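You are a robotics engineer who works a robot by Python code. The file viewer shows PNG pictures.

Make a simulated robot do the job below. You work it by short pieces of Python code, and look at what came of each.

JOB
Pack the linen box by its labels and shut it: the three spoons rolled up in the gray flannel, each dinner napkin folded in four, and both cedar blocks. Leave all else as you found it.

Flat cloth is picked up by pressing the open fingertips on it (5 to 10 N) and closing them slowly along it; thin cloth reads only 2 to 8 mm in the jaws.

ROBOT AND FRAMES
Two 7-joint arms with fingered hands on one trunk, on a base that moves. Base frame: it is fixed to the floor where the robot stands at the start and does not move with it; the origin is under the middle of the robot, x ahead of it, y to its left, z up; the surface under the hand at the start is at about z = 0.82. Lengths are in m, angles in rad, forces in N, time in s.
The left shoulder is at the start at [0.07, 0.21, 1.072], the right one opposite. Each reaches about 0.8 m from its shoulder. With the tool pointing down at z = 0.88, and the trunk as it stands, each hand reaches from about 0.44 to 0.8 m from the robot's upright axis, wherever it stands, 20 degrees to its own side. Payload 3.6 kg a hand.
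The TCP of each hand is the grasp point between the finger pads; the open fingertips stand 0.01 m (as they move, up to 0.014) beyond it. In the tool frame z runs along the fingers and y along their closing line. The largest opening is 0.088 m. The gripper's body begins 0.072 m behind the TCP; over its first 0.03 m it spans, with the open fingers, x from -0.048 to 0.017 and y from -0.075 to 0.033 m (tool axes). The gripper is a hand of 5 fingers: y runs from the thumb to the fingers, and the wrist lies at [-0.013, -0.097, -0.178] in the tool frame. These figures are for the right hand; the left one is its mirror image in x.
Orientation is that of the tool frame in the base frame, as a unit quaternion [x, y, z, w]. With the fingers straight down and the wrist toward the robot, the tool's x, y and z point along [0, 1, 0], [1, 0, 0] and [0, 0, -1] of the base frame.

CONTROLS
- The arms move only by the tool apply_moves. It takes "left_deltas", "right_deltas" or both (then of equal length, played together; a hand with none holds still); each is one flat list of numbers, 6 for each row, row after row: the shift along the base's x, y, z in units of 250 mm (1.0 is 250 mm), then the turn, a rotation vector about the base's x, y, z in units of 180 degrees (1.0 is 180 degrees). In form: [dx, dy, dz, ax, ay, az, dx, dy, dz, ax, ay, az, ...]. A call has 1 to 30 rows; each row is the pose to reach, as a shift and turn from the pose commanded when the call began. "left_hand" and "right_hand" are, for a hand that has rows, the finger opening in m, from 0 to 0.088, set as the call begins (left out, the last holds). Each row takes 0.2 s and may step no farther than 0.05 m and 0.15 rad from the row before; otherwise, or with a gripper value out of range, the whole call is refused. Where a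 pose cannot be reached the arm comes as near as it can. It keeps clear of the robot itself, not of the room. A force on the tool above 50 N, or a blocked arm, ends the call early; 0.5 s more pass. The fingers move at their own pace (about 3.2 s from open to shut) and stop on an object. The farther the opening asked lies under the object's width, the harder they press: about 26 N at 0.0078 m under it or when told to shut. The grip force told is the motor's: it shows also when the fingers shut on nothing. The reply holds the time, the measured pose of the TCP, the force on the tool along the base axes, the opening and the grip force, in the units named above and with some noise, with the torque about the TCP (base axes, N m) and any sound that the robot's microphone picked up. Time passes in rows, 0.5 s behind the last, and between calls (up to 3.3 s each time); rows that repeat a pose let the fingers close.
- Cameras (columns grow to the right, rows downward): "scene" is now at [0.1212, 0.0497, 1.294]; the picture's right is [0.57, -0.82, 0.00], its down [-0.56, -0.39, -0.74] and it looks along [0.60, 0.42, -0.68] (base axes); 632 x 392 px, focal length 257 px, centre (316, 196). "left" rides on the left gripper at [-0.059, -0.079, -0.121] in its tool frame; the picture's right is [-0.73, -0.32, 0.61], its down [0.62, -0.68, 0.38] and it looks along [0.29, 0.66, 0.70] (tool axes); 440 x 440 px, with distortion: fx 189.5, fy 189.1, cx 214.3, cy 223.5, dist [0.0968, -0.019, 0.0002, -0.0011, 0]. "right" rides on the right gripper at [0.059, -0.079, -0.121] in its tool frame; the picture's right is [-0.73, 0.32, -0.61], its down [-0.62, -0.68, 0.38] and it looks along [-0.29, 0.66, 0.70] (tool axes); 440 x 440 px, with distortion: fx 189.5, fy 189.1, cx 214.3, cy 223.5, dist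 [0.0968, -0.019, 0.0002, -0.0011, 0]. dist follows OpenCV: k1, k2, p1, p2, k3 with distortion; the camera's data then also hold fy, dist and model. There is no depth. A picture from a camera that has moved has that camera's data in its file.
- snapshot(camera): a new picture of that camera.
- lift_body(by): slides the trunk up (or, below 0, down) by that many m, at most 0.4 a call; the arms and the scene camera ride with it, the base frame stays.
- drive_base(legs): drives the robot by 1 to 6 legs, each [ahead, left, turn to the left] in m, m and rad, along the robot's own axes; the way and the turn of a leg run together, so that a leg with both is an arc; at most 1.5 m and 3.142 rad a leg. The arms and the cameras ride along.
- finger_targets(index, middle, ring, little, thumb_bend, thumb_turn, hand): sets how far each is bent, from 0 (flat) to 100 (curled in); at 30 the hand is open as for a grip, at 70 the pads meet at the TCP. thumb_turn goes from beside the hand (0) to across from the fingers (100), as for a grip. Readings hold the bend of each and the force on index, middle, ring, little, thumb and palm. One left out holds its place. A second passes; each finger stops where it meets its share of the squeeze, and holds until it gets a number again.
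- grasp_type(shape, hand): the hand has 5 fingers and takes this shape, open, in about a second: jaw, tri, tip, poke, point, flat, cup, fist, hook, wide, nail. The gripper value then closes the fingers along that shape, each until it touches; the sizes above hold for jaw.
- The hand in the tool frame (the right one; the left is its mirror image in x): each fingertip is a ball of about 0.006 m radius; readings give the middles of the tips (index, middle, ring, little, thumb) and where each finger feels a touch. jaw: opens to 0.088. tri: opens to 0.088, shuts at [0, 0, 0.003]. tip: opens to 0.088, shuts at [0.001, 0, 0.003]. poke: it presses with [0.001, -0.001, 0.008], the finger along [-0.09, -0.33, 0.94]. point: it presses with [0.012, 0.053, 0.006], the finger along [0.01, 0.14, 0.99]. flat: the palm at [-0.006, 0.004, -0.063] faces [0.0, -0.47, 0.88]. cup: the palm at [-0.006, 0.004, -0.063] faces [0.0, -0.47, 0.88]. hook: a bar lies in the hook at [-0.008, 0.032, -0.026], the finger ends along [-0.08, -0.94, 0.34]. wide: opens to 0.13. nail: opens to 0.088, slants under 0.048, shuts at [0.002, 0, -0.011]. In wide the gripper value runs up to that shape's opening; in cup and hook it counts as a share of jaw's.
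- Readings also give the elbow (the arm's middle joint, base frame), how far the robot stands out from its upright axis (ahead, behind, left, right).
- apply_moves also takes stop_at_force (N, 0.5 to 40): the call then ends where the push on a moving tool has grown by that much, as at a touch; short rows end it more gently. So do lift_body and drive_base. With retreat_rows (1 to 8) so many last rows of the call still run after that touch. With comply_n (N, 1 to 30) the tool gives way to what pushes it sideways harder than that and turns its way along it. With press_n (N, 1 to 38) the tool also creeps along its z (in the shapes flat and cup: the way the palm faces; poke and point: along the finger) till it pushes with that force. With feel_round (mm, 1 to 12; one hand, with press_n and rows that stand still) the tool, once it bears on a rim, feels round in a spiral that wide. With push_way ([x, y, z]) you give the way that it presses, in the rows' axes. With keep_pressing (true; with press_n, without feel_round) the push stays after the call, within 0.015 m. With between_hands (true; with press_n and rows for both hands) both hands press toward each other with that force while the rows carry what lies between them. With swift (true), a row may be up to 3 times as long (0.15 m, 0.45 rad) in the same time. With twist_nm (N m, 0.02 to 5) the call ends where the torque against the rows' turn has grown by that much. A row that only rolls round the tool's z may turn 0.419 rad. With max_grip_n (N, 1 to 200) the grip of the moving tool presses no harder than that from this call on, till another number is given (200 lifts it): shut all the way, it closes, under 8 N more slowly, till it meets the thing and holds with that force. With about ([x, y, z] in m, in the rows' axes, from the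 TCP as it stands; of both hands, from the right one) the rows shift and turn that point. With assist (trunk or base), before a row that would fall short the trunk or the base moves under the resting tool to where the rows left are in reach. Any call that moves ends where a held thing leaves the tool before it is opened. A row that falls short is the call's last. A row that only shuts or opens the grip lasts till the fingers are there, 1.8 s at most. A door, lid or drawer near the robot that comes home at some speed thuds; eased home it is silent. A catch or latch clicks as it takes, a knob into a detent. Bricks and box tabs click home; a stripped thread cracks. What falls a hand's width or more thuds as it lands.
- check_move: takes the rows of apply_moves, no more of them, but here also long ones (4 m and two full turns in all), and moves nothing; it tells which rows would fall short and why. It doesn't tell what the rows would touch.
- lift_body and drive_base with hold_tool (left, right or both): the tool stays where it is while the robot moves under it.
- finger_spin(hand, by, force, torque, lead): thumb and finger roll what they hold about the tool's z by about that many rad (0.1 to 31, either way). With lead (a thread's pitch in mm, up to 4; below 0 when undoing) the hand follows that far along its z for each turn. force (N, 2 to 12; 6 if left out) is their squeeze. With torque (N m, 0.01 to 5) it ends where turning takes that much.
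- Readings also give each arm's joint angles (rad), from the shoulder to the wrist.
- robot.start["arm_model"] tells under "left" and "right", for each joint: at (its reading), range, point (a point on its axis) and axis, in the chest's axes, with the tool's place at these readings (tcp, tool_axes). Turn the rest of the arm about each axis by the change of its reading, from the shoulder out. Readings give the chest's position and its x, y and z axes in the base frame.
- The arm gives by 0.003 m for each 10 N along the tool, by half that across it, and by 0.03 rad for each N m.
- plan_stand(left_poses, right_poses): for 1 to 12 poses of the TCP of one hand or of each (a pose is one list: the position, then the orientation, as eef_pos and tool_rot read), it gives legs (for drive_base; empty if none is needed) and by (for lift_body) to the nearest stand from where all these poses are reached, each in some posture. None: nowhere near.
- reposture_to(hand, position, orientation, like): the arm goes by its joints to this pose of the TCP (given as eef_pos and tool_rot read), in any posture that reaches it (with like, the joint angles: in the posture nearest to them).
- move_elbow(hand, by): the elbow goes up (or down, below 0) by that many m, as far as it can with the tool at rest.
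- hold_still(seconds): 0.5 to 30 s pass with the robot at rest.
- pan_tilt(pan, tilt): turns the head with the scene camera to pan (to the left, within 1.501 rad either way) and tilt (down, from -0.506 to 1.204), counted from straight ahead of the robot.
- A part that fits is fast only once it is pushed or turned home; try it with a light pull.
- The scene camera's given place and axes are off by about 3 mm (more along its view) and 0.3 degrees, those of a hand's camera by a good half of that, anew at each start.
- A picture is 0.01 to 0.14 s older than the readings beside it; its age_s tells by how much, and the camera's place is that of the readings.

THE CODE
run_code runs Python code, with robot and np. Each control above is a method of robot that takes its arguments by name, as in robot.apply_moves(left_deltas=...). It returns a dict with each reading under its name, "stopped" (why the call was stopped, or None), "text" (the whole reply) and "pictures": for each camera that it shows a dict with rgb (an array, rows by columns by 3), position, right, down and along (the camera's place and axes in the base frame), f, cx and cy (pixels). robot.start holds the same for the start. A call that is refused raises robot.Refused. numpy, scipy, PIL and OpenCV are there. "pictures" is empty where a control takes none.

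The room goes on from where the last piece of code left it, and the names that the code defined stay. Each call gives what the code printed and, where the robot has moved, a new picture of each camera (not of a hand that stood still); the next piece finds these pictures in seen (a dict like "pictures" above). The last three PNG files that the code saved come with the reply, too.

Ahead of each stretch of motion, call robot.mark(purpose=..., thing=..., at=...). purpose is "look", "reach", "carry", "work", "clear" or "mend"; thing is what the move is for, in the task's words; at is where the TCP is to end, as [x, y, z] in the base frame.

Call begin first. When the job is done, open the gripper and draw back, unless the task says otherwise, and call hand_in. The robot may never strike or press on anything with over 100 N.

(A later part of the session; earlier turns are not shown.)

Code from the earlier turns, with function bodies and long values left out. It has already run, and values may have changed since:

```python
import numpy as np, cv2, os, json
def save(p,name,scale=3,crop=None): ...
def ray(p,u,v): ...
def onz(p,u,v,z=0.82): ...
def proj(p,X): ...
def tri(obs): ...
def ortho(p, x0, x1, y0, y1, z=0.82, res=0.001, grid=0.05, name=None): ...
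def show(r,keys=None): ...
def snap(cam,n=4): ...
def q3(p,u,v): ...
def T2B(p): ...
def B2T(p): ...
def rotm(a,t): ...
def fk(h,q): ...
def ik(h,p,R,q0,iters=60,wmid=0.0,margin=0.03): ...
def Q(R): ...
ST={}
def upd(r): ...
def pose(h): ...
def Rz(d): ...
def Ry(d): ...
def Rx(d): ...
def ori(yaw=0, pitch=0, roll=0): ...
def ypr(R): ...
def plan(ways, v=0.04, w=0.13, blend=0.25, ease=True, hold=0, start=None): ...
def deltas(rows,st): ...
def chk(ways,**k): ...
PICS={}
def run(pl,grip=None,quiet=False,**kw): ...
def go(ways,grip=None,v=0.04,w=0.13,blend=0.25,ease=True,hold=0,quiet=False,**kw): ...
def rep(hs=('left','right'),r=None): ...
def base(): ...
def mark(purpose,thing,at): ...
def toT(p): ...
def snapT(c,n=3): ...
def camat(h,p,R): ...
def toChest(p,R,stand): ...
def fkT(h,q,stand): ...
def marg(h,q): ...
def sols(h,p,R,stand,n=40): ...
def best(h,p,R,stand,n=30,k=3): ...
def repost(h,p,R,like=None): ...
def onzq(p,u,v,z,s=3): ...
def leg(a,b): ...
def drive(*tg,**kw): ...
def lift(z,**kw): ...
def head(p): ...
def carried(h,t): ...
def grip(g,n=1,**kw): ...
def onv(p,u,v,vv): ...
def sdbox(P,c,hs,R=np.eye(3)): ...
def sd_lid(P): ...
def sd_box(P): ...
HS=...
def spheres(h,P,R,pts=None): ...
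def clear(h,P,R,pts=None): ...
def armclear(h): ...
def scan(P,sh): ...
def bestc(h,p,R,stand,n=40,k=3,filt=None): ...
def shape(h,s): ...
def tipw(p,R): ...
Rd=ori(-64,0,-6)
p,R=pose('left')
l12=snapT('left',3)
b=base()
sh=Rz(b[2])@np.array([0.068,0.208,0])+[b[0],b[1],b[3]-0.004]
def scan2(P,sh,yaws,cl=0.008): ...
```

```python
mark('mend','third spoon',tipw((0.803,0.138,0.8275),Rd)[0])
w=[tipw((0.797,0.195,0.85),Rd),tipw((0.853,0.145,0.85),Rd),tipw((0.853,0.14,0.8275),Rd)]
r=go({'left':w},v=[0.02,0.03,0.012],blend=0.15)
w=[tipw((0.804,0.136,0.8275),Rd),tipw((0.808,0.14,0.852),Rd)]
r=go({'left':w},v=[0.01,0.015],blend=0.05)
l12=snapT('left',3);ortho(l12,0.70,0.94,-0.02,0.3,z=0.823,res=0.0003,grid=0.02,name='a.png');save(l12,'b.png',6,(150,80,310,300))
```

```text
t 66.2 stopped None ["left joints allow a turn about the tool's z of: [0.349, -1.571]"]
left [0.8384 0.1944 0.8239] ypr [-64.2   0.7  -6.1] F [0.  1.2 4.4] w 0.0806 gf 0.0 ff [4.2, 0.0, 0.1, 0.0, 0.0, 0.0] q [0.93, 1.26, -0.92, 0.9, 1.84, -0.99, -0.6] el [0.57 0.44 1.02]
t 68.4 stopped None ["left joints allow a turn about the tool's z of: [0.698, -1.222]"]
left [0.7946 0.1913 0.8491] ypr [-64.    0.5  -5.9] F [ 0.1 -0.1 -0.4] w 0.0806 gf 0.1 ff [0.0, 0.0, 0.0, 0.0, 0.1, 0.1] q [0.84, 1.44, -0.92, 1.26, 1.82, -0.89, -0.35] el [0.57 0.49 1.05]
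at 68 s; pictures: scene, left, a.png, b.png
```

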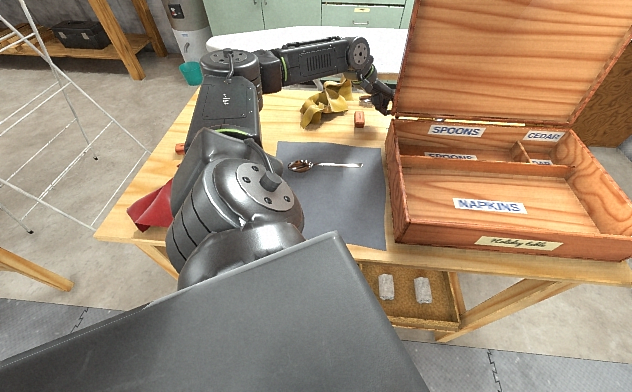

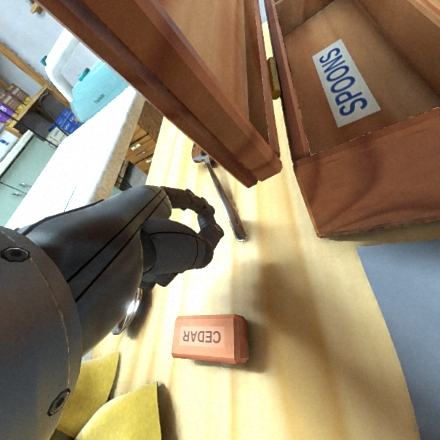

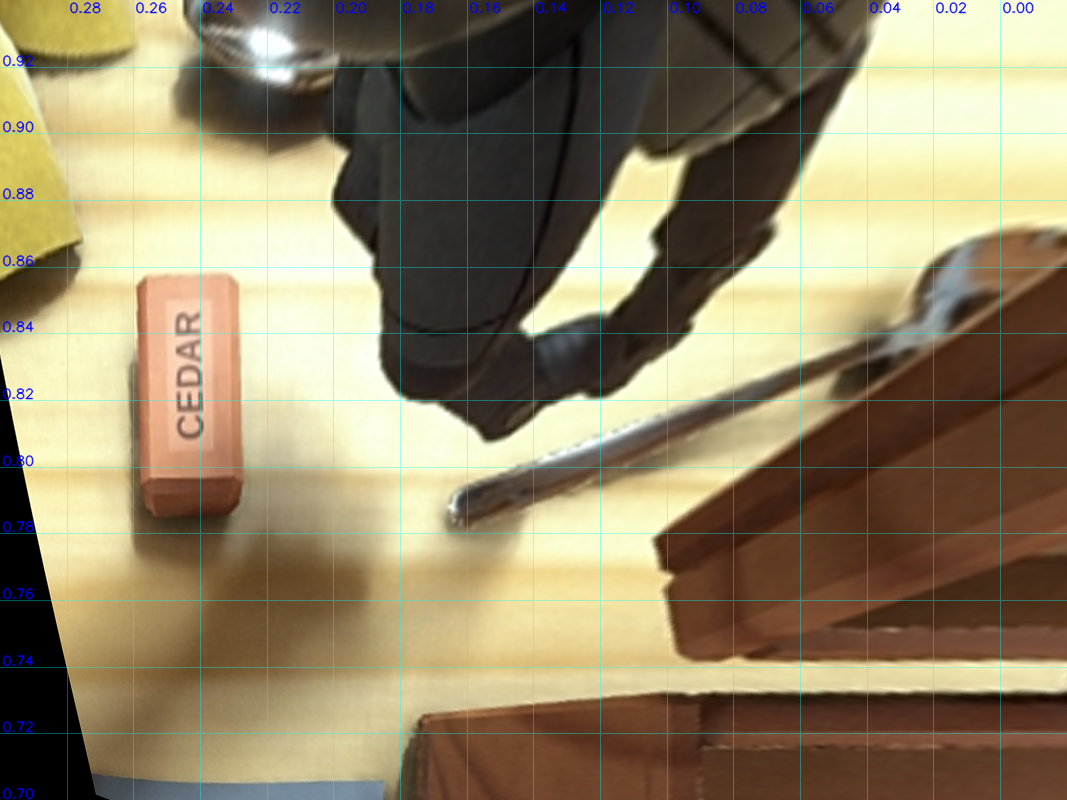

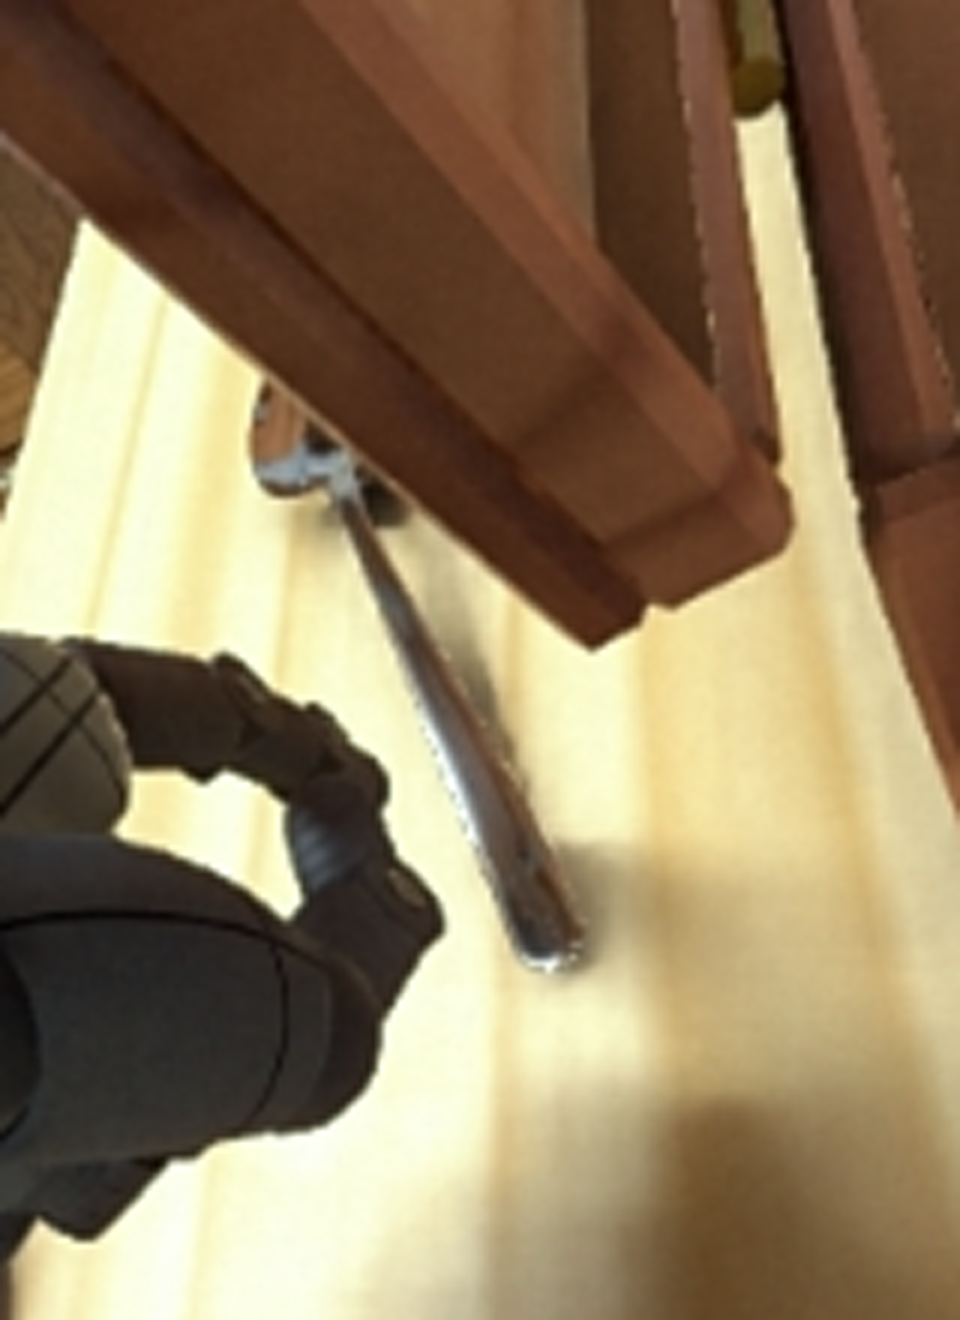

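```python
def tip(h='left',i=0):
    p,R=pose(h);return p+R@np.array(ST[h+'_fingertips'][i])
mark('reach','third spoon',tipw((0.7942,0.146,0.829),Rd)[0])
r=go({'left':[tipw((0.7942,0.146,0.84),Rd),tipw((0.7942,0.146,0.8285),Rd)]},v=0.012,blend=0.1)
r=run({'left':[pose('left')]*6},press_n=9);print('tip',tip())
p,R=pose('left');d=np.array([-0.31,0.95,0])
mark('work','third spoon',p+d*0.2)
r=go({'left':[(p+d*0.06,R)]},v=0.007,press_n=9);print('tip',tip())
l12=snapT('left',3);ortho(l12,0.70,0.94,-0.02,0.3,z=0.823,res=0.0003,grid=0.02,name='a.png');save(l12,'b.png',6,(150,80,310,300))
```

```text
t 69.7 stopped None ["left joints allow a turn about the tool's z of: [0.698, -1.396]"]
left [0.7808 0.1982 0.8277] ypr [-64.1   0.   -6.2] F [ 0.4 -0.   0.3] w 0.0806 gf 0.1 ff [0.1, 0.0, 0.1, 0.0, 0.0, 0.0] q [0.77, 1.49, -0.96, 1.34, 1.88, -0.78, -0.36] el [0.56 0.5  1.06]
t 71.1 stopped None ["left joints allow a turn about the tool's z of: [0.698, -1.396]"]
left [0.7804 0.1964 0.8237] ypr [-63.9  -0.8  -6.1] F [-0.1  1.2  7.5] w 0.0 gf 0.0 ff [7.2, 0.1, 0.0, 0.0, 0.1, 0.0] q [0.75, 1.49, -0.96, 1.34, 1.89, -0.75, -0.36] el [0.56 0.5  1.06]
tip [0.7944 0.1417 0.8261]
t 73.6 stopped None ["left joints allow a turn about the tool's z of: [0.873, -0.175]"]
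left [0.7625 0.2498 0.8225] ypr [-63.9  -1.8  -6. ] F [ 0.4 -2.7 14.2] w 0.0 gf 0.1 ff [15.1, 0.1, 0.0, 0.0, 0.0, 0.1] q [0.67, 1.69, -1.07, 1.48, 2.17, -0.58, -0.54] el [0.54 0.54 1.1 ]
tip [0.7761 0.1951 0.8258]
at 74 s; pictures: scene, left, a.png, b.png
```

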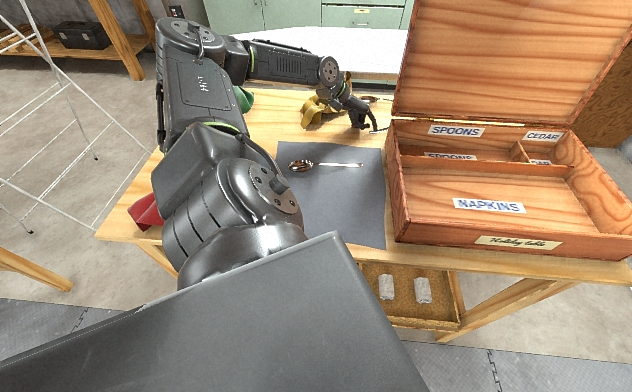

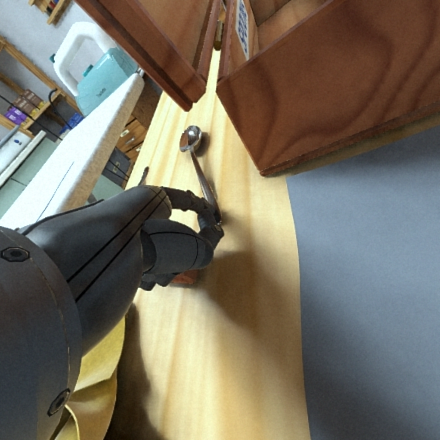

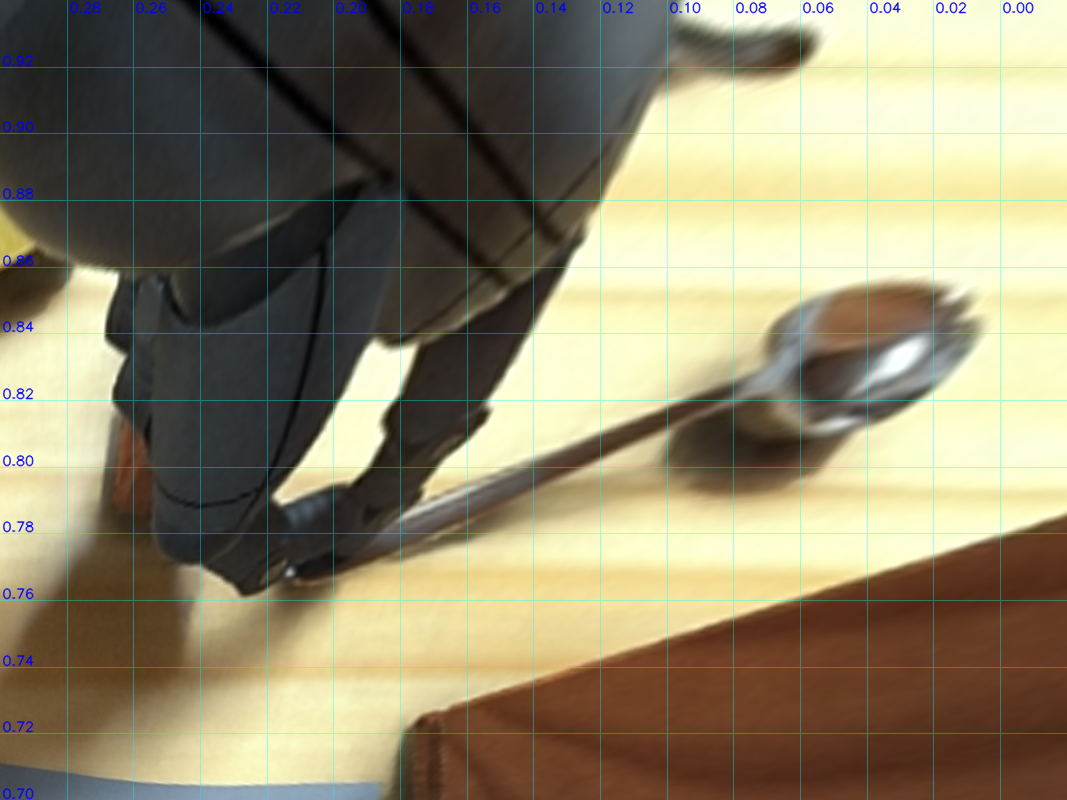

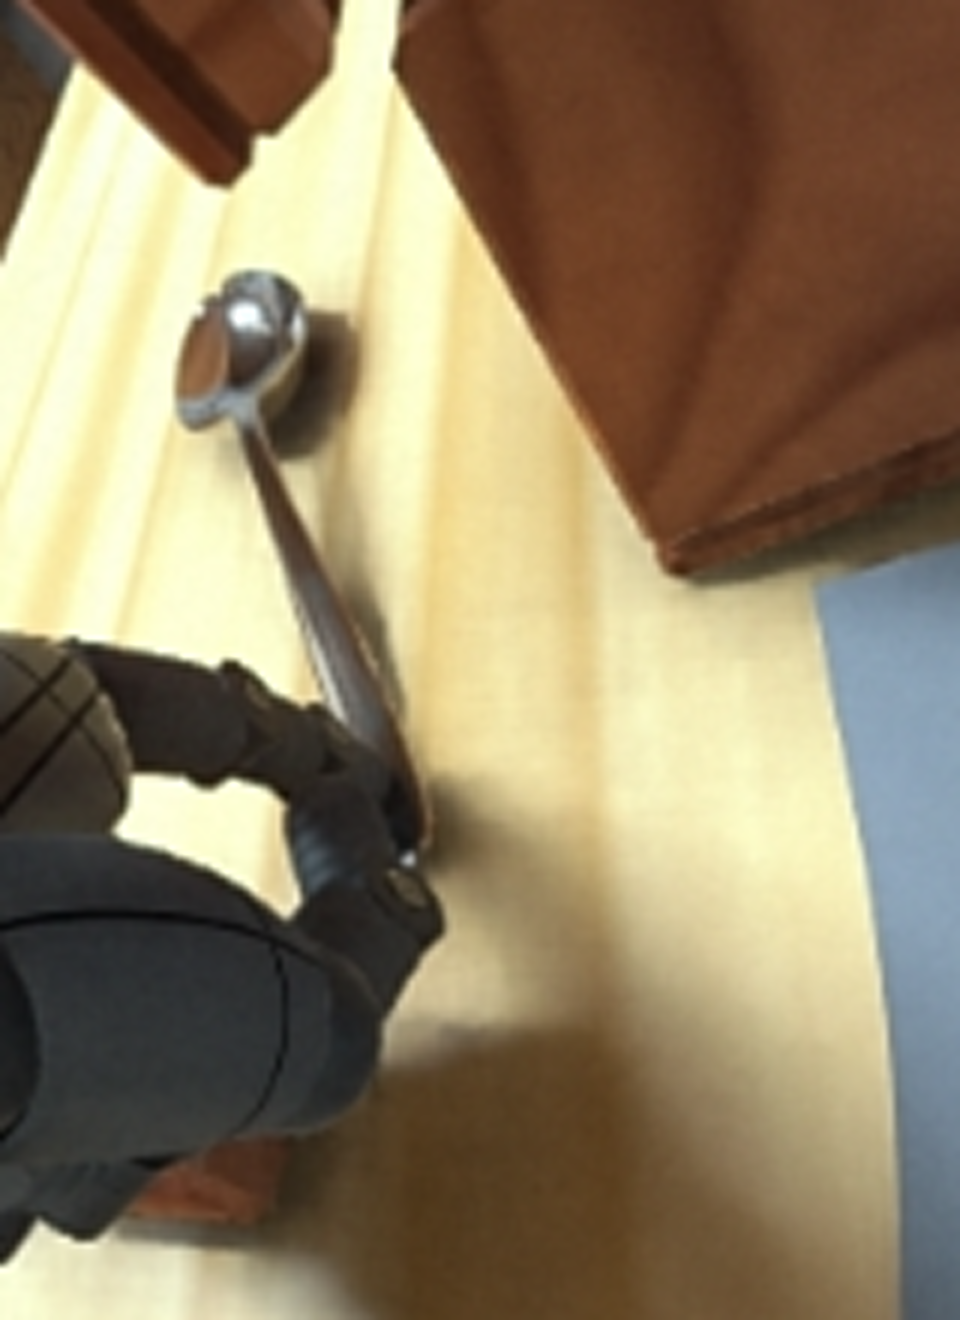

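```python
p,R=pose('left');d=np.array([-0.28,0.96,0])
w=[(p+d*0.14,R)]
t=chk({'left':w},v=0.01)
if 'every row' in t:
    r=go({'left':w},v=0.008,press_n=8);print('tip',tip())
    l12=snapT('left',3);ortho(l12,0.68,0.94,0.08,0.42,z=0.823,res=0.0003,grid=0.02,name='a.png');save(l12,'b.png',6,(150,80,310,300))
```

```text
every row is in reach
left fingertips at the last pose, as now bent (base frame): [[0.692, 0.416, 0.816], [0.682, 0.478, 0.861], [0.692, 0.487, 0.865], [0.7, 0.493, 0.867], [0.677, 0.439, 0.839]]
t 78.7 stopped None ["left joints allow a turn about the tool's z of: [0.873, -1.222]"]
left [0.7224 0.3836 0.8218] ypr [-64.   -1.9  -6.1] F [ 0.8 -3.9 16.1] w 0.0806 gf 0.1 ff [16.0, 0.0, 0.0, 0.1, 0.1, 0.1] q [0.95, 2.01, -1.57, 1.64, 2.62, -0.56, -1.07] el [0.49 0.61 1.14]
tip [0.7351 0.3333 0.8243]
at 79 s; pictures: scene, left, a.png, b.png
```

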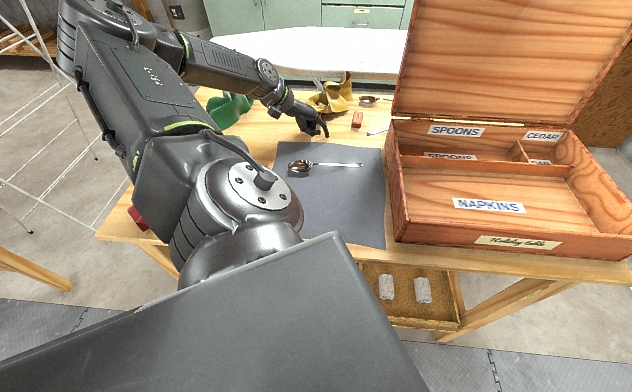

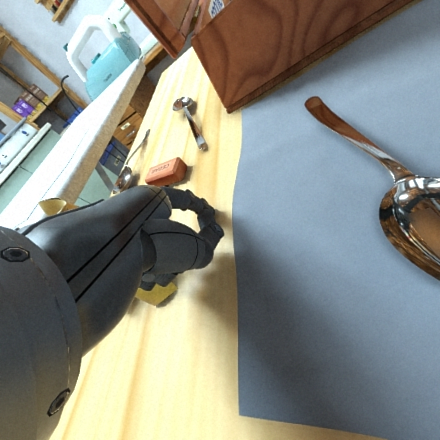

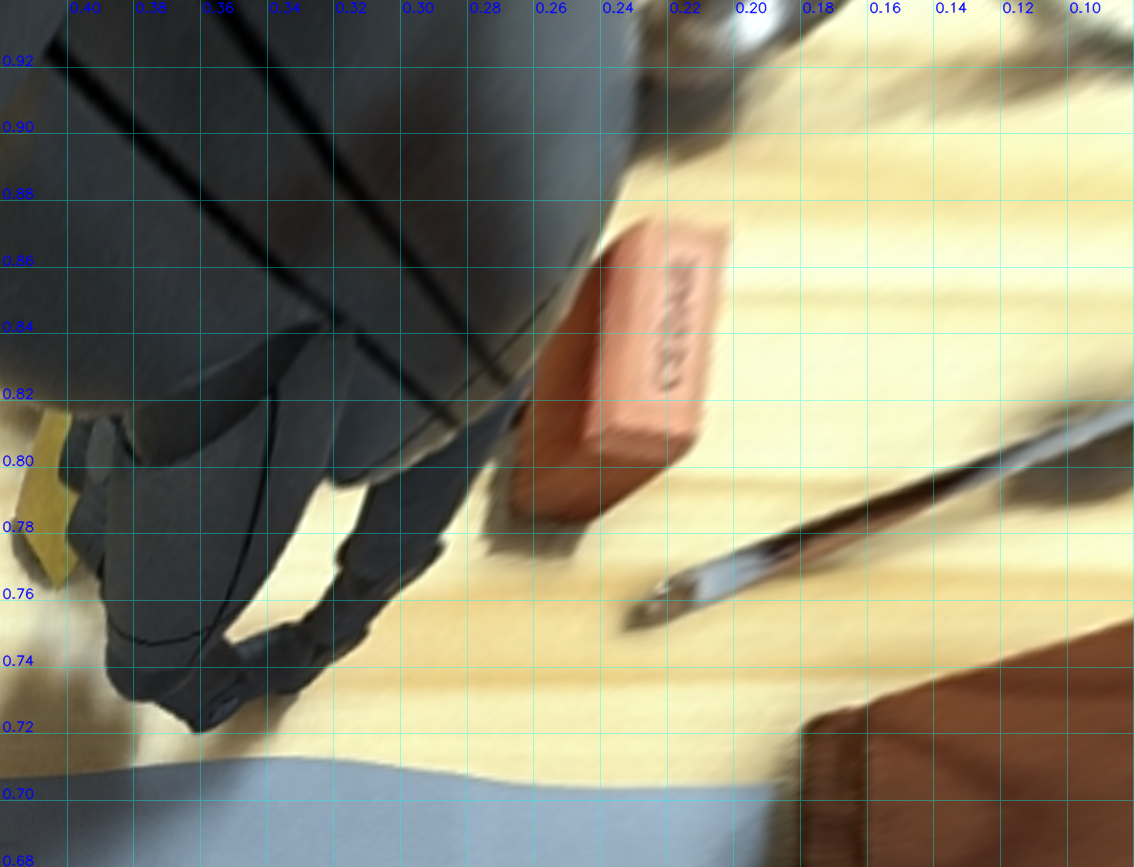

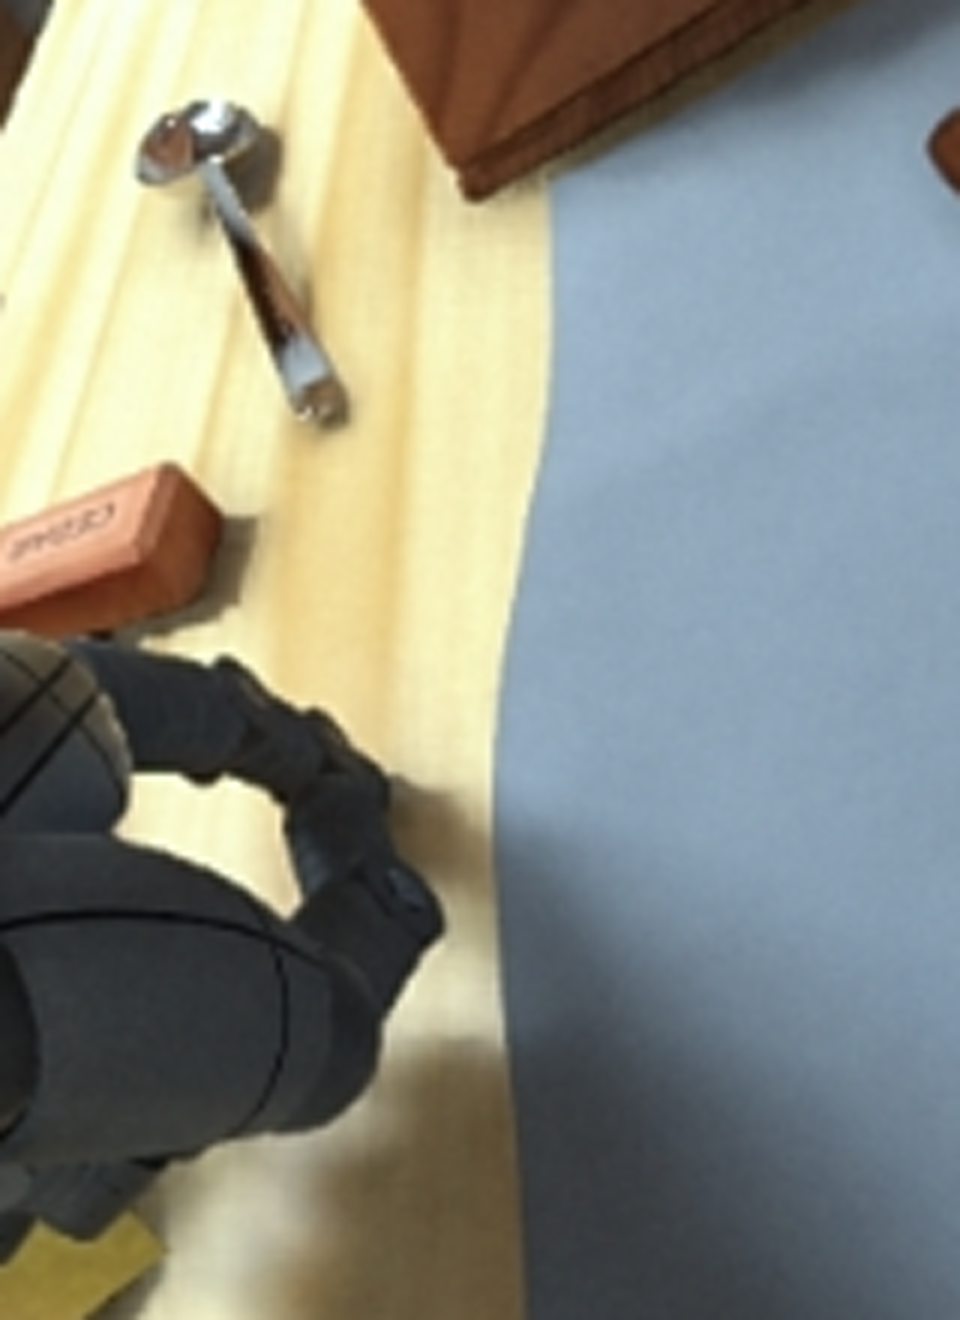

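```python
def cz(p,u,v,z,s,crop): return onz(p,crop[0]+(u+.5)/s-.5,crop[1]+(v+.5)/s-.5,z)
B3=cz(l12,197,138,0.837,6,(150,80));print('bowl',B3,'neck',cz(l12,207,168,0.837,6,(150,80)),'tail',cz(l12,328,425,0.823,6,(150,80)))
Rd2=ori(-72,0,-8)
w=[tipw((0.737,0.33,0.862),Rd),tipw((0.775,0.2,0.875),Rd2),tipw((0.807,0.11,0.865),Rd2)]
w2=w+[tipw((0.81,0.09,0.83),Rd2),tipw((0.79,0.14,0.83),Rd2),tipw((0.77,0.2,0.83),Rd2)]
q=np.array(ST['left_joint angles'])
for p,R in w2:
    q,e,a=ik('left',*toChest(p,R,base()),q);P,R_,pts=fkT('left',q,base());print(q.round(2),round(e,4),clear('left',P,R_,pts))
chk({'left':w2},v=0.03)
```

```text
bowl [0.8087 0.0921 0.837 ] neck [0.8007 0.1144 0.837 ] tail [0.7565 0.2299 0.823 ]
[ 0.84  2.07 -1.39  1.67  2.55 -0.64 -0.93] 0.0001 (np.float64(0.17041633431166428), 10)
[ 0.62  1.67 -0.84  1.37  2.2  -0.9  -0.66] 0.0 (np.float64(0.048528706535297034), 10)
[ 0.83  1.23 -0.62  1.05  1.69 -1.17 -0.54] 0.0 (np.float64(0.02577003040805198), 5)
[ 0.84  1.14 -0.64  0.95  1.66 -1.12 -0.58] 0.0001 (np.float64(0.015736864617793007), 2)
[ 0.56  1.36 -0.57  1.19  1.85 -1.   -0.56] 0.0 (np.float64(0.030111293514992716), 7)
[ 0.23  1.68 -0.63  1.37  2.35 -0.75 -0.78] 0.0001 (np.float64(0.05662091254732844), 10)
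every row is in reach
left fingertips at the last pose, as now bent (base frame): [[0.741, 0.291, 0.821], [0.741, 0.352, 0.868], [0.753, 0.359, 0.871], [0.762, 0.363, 0.872], [0.73, 0.313, 0.845]]
at 79 s; pictures: scene
```

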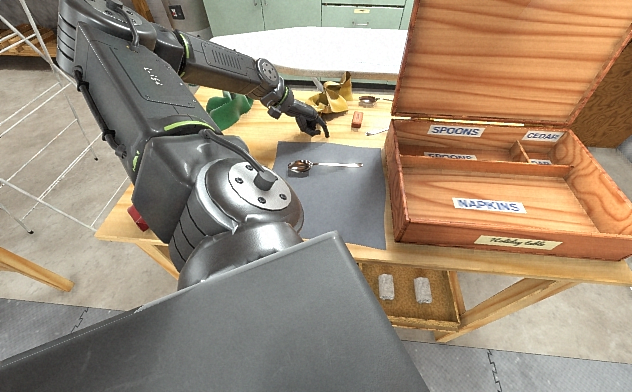

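```python
import re,ast
def cpose(h):
    # commanded pose, read from check_move's fingertip report for a zero row
    p,R=pose(h)
    if np.linalg.norm(ST[h+'_ft_force'])<1.8: return p,R
    t=robot.check_move(**{h+'_deltas':[0.]*6})['text']
    m=re.search(r'\(base frame\): (\[\[.*?\]\])',t)
    if not m: return p,R
    F=B2T(ast.literal_eval(m.group(1)));f=np.array(ST[h+'_fingertips'])
    return p+(F-(p+f@R.T)).mean(0),R
def go(ways,grip=None,v=0.04,w=0.13,blend=0.25,ease=True,hold=0,quiet=False,**kw):
    st={h:cpose(h) for h in ways}
    return run(plan(ways,v=v,w=w,blend=blend,ease=ease,hold=hold,start=st),grip,quiet,st=st,**kw)
def run(pl,grip=None,quiet=False,st=None,**kw):
    hs=list(pl);N=len(pl[hs[0]]);st=st or {h:pose(h) for h in hs}
    for i in range(0,N,30):
        a={h+'_deltas':deltas(pl[h][i:i+30],st[h]) for h in hs}
        if grip and i==0:
            for h in grip: a[h+'_hand']=float(grip[h])
        r=upd(robot.apply_moves(**a,**kw));PICS.update(r['pictures'])
        st={h:pl[h][min(i+29,N-1)] for h in hs}
        if r['stopped']: break
    if not quiet: rep(hs,r)
    return r
def rep(hs=('left','right'),r=None):
    if r is not None:
        ex=[l for l in r['text'].split('\n') if not any(l.startswith(k) for k in ['left_','right_','clock','trunk','robot x','stands','chest','head','left joints allow','right joints allow','stopped in'])]
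        print('t',r.get('clock'),'stopped',r['stopped'],ex if ex else '')
    for h in hs:
        p,R=pose(h);print(h,p.round(4),'ypr',ypr(R),'F',B2T(ST[h+'_ft_force']).round(1),'w',ST[h+'_grip_width'],'gf',ST[h+'_finger_force'],'ff',ST[h+'_finger forces'],'q',np.round(ST[h+'_joint angles'],2).tolist(),'el',B2T(ST[h+'_elbow']).round(2))
print(cpose('left')[0]-pose('left')[0])
mark('mend','third spoon',w[-1][0])
r=go({'left':w},v=0.03);print(tip())
l12=snapT('left',3);ortho(l12,0.70,0.94,-0.02,0.3,z=0.836,res=0.0003,grid=0.02,name='a.png');save(l12,'b.png',6,(150,120,310,340))
```

```text
[ 0.0006  0.0021 -0.0084]
t 81.4 stopped None 
left [0.8004 0.1649 0.8638] ypr [-72.2   1.9  -7.9] F [0.  0.2 0.2] w 0.0 gf 0.0 ff [0.0, 0.0, 0.0, 0.1, 0.1, 0.0] q [0.96, 1.27, -0.84, 1.04, 1.78, -1.14, -0.54] el [0.58 0.44 1.03]
[0.8059 0.1105 0.8632]
at 81 s; pictures: scene, left, a.png, b.png
```

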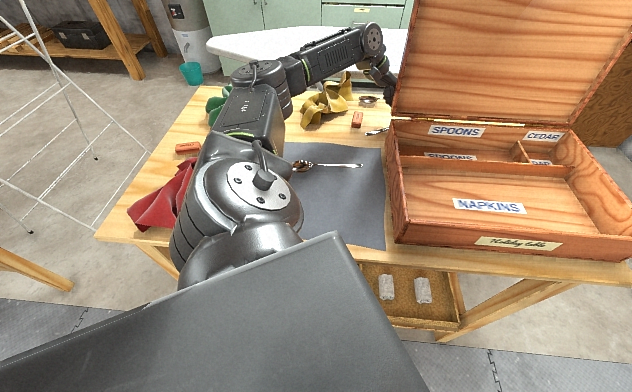

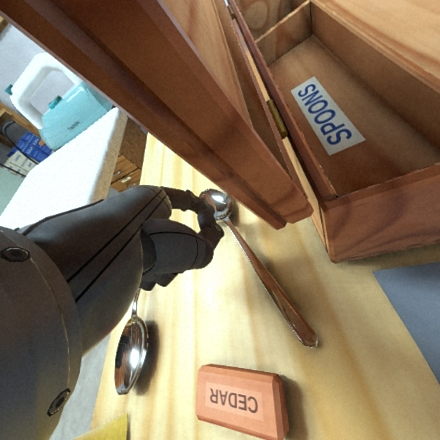

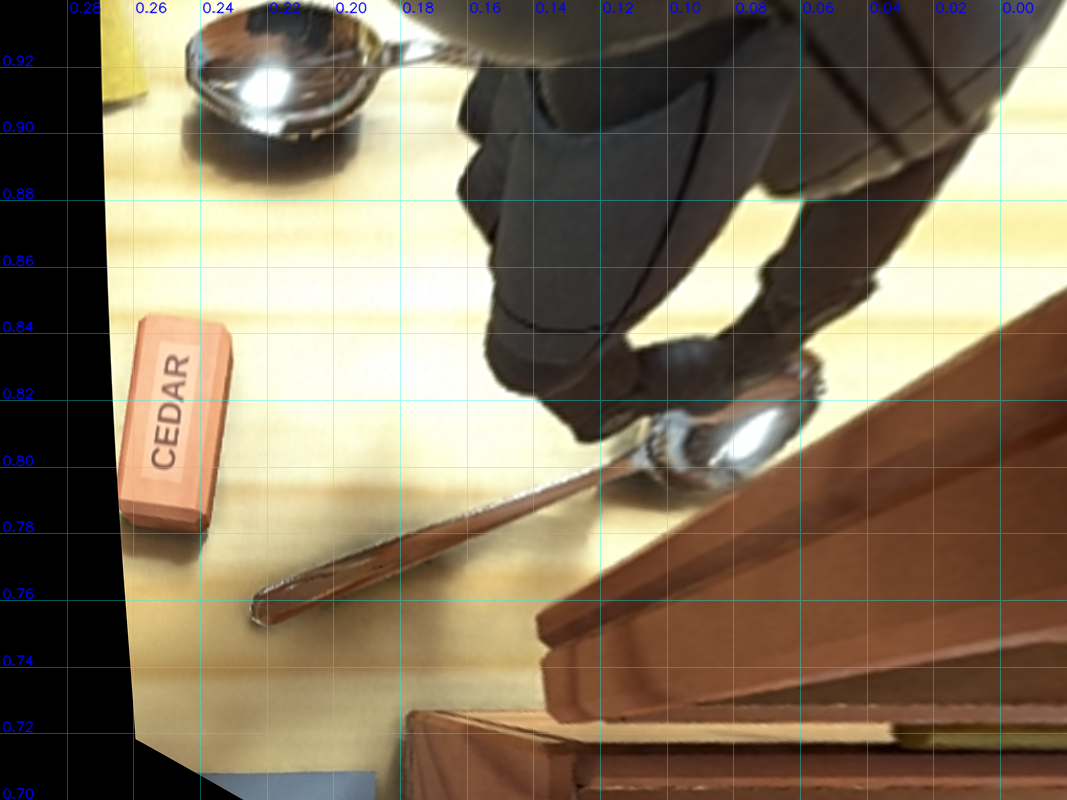

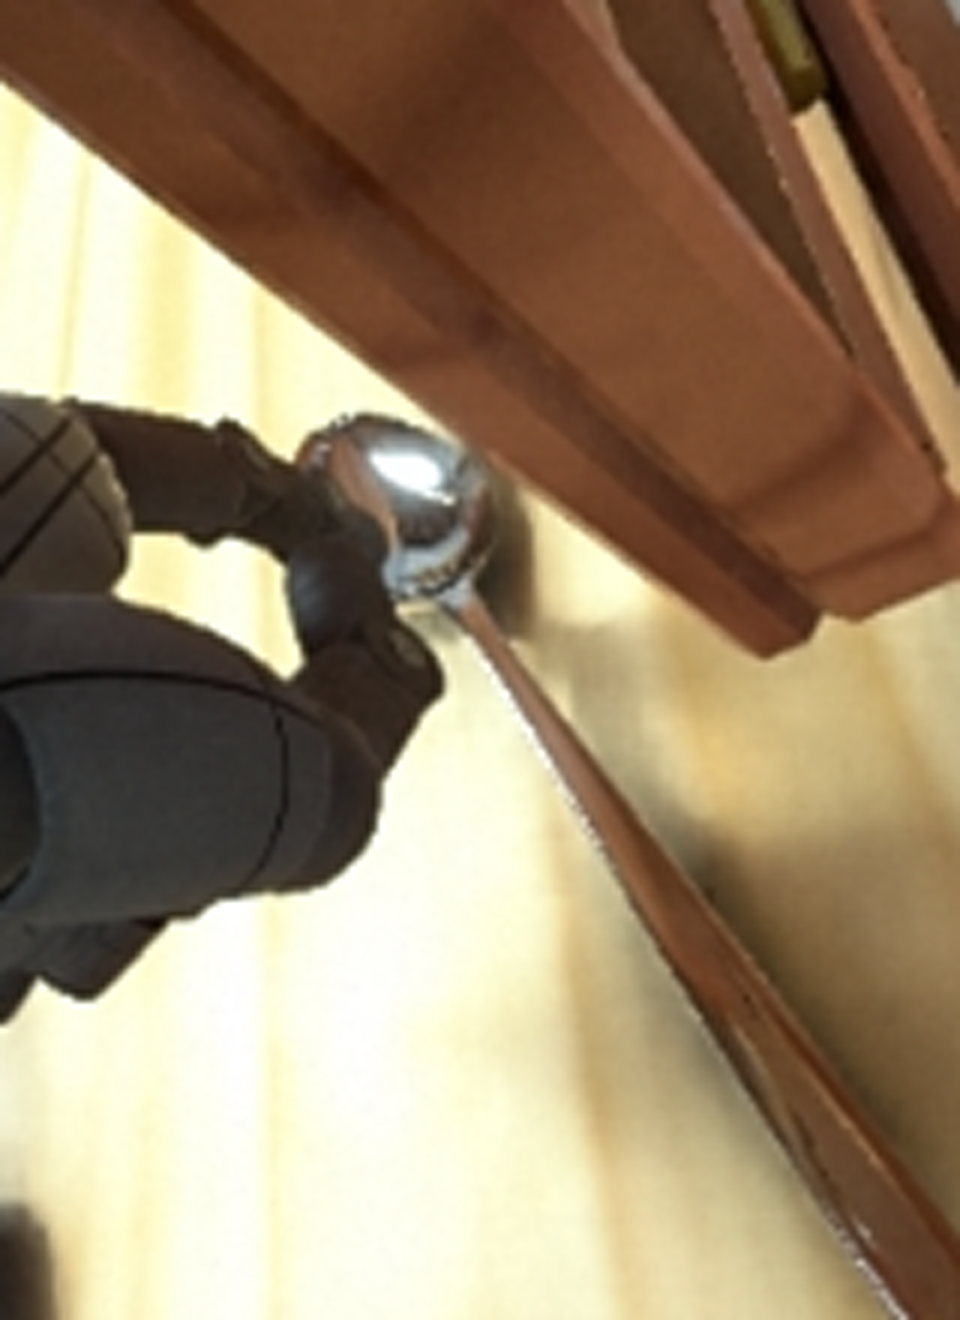

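```python
Rd2=ori(-74,0,-9)
print(clear('left',*tipw((0.811,0.089,0.828),Rd2)))
r=go({'left':[tipw((0.811,0.089,0.846),Rd2)]},v=0.015)
r=go({'left':[tipw((0.811,0.089,0.826),Rd2)]},v=0.004,ease=False,stop_at_force=3);print(tip(),armclear('left'))
l12=snapT('left',2);save(l12,'b.png',6,(150,120,310,340))
```

```text
(np.float64(0.01691134625627489), 2)
t 82.5 stopped None 
left [0.807  0.1428 0.8454] ypr [-73.9   0.   -8.9] F [ 0.4 -0.8  0. ] w 0.0 gf 0.1 ff [0.1, 0.0, 0.0, 0.0, 0.0, 0.0] q [0.99, 1.16, -0.83, 0.9, 1.78, -1.13, -0.64] el [0.58 0.42 1.02]
t 84.5 stopped stopped in row 6 (left hand): the force on the tool changed by as much as was asked; the commanded pose now lies on the row's line, as far along as the tool got 
left [0.8066 0.142  0.8284] ypr [-74.   -0.3  -9. ] F [ 0.6 -0.7  0.9] w 0.0806 gf 0.1 ff [0.5, 0.1, 0.0, 0.1, 0.0, 0.0] q [0.95, 1.15, -0.82, 0.88, 1.79, -1.1, -0.67] el [0.58 0.41 1.01]
[0.8096 0.0887 0.8307] (np.float64(0.018889872889880928), 2)
at 84 s; pictures: scene, left, b.png
```

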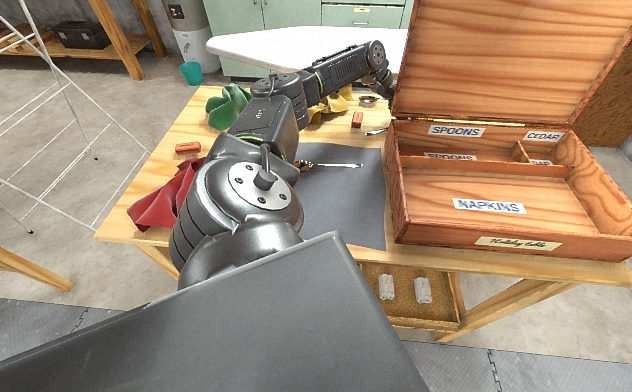

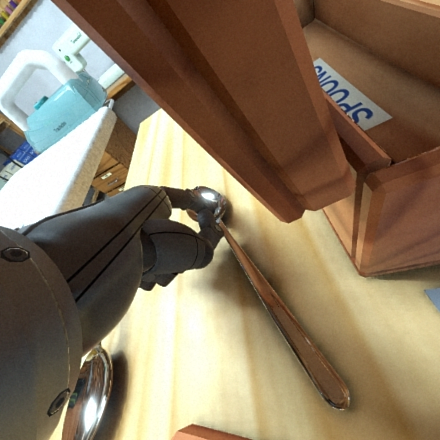

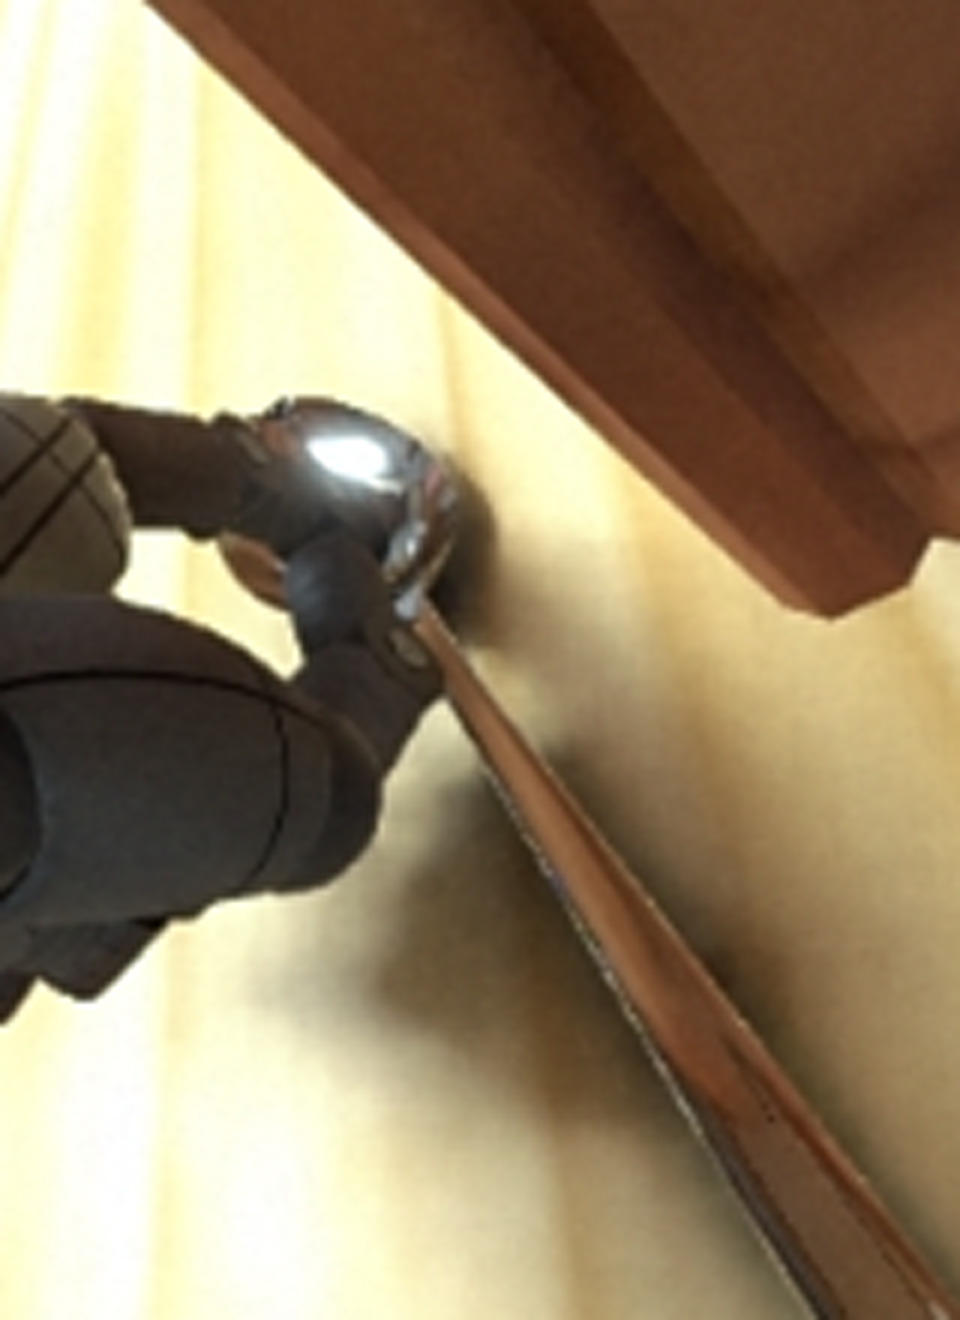

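```python
d=np.array([-0.33,0.944,0]);t0=np.array([0.8105,0.089,0.8298])
w=[tipw(t0+d*0.06,ori(-72,0,-5)),tipw(t0+d*0.125,ori(-70,3,0))]
mark('work','third spoon',w[-1][0])
r=go({'left':w},v=0.012);print(tip())
l12=snapT('left',3);ortho(l12,0.68,0.94,0.08,0.42,z=0.83,res=0.0003,grid=0.02,name='a.png');
```

```text
t 87.3 stopped None 
left [0.7611 0.2604 0.8329] ypr [-69.8   3.   -0.1] F [ 0.1 -0.8  0.5] w 0.0806 gf 0.0 ff [0.9, 0.0, 0.0, 0.0, 0.1, 0.0] q [0.56, 1.72, -0.93, 1.52, 2.03, -0.67, -0.53] el [0.54 0.54 1.11]
[0.7678 0.2074 0.8303]
at 87 s; pictures: scene, left, a.png
```

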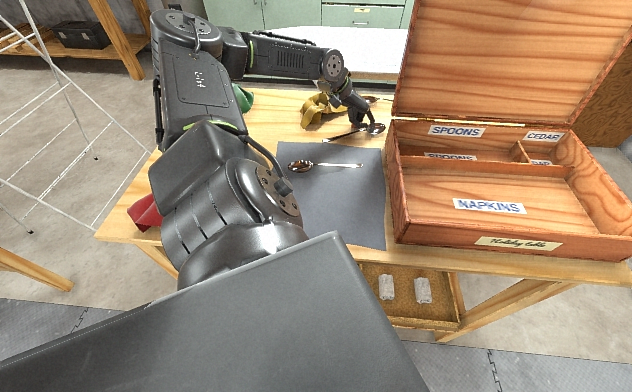

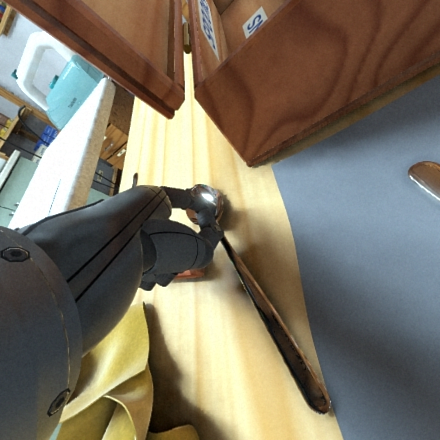

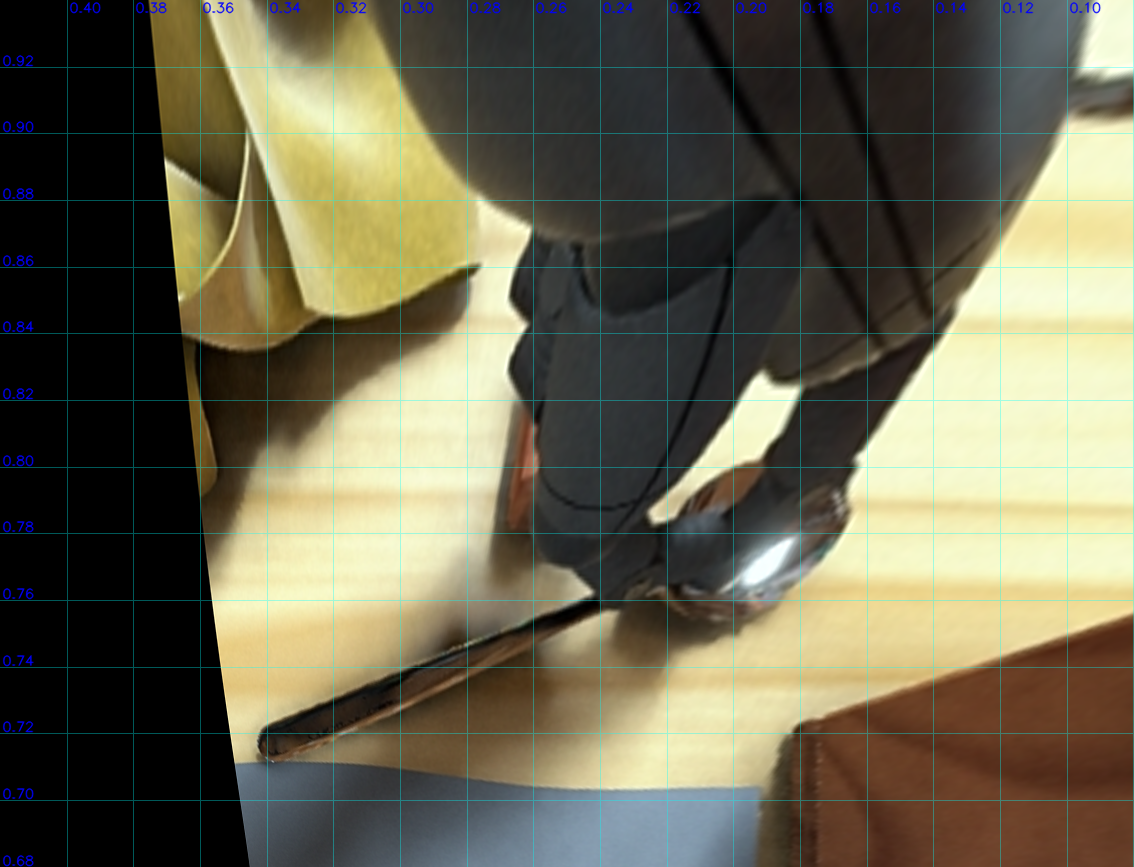

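```python
def preview(h,w,q=None,stand=None,**k):
    stand=stand or base();q=np.array(ST[h+'_joint angles']) if q is None else q
    rows=plan({h:w},**k)[h];cl=[]
    for p,R in rows:
        q,e,a=ik(h,*toChest(p,R,stand),q);P,R_,pts=fkT(h,q,stand);c=clear(h,P,R_,pts);cl.append((round(float(c[0]),3),c[1]) if e<0.002 else ('X',round(float(e),3)))
    print(cl,q.round(2));return q
R2=ori(0,8,-21)
wa=[((0.765,0.27,0.885),ori(-65,3,0)),((0.85,0.27,0.935),ori(-25,5,-15))]
wb=[((0.915,0.185,0.885),R2),((0.923,0.153,0.86),R2),((0.923,0.153,0.836),R2)]
preview('left',wa+wb,v=0.03);chk({'left':wa+wb},v=0.03)
mark('reach','second spoon',wb[-1][0])
r=go({'left':wa},v=0.035)
shape('left','jaw')
l13=snapT('left',3);ortho(l13,0.68,0.98,0.02,0.42,z=0.834,res=0.0004,grid=0.02,name='a.png');
```

```text
[(0.054, 10), (0.057, 10), (0.065, 10), (0.076, 10), (0.086, 7), (0.097, 7), (0.089, 2), (0.077, 2), (0.059, 2), (0.035, 2), (0.021, 2), (0.016, 3), (0.021, 3), (0.027, 20), (0.026, 20)] [ 1.28  0.83 -0.55  0.19  0.92 -0.92  0.38]
every row is in reach
left fingertips at the last pose, as now bent (base frame): [[0.953, 0.248, 0.834], [0.898, 0.281, 0.879], [0.895, 0.295, 0.879], [0.895, 0.305, 0.878], [0.929, 0.253, 0.86]]
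t 90.0 stopped None 
left [0.8508 0.2699 0.9349] ypr [-25.3   5.1 -15. ] F [-0.  -0.4 -0.1] w 0.0 gf 0.1 ff [0.1, 0.0, 0.0, 0.1, 0.0, 0.0] q [0.58, 1.57, -0.49, 1.19, 1.64, -1.05, 0.28] el [0.56 0.52 1.08]
jaw [[-0.0051, 0.0484, 0.0029], [0.0091, 0.0455, 0.0036], [0.0232, 0.0416, 0.0024], [0.0358, 0.0415, -0.0125], [-0.001, -0.0477, 0.0021]] [31.0, 33.0, 37.0, 40.0, 32.0, 96.0]
at 91 s; pictures: scene, left, a.png
```

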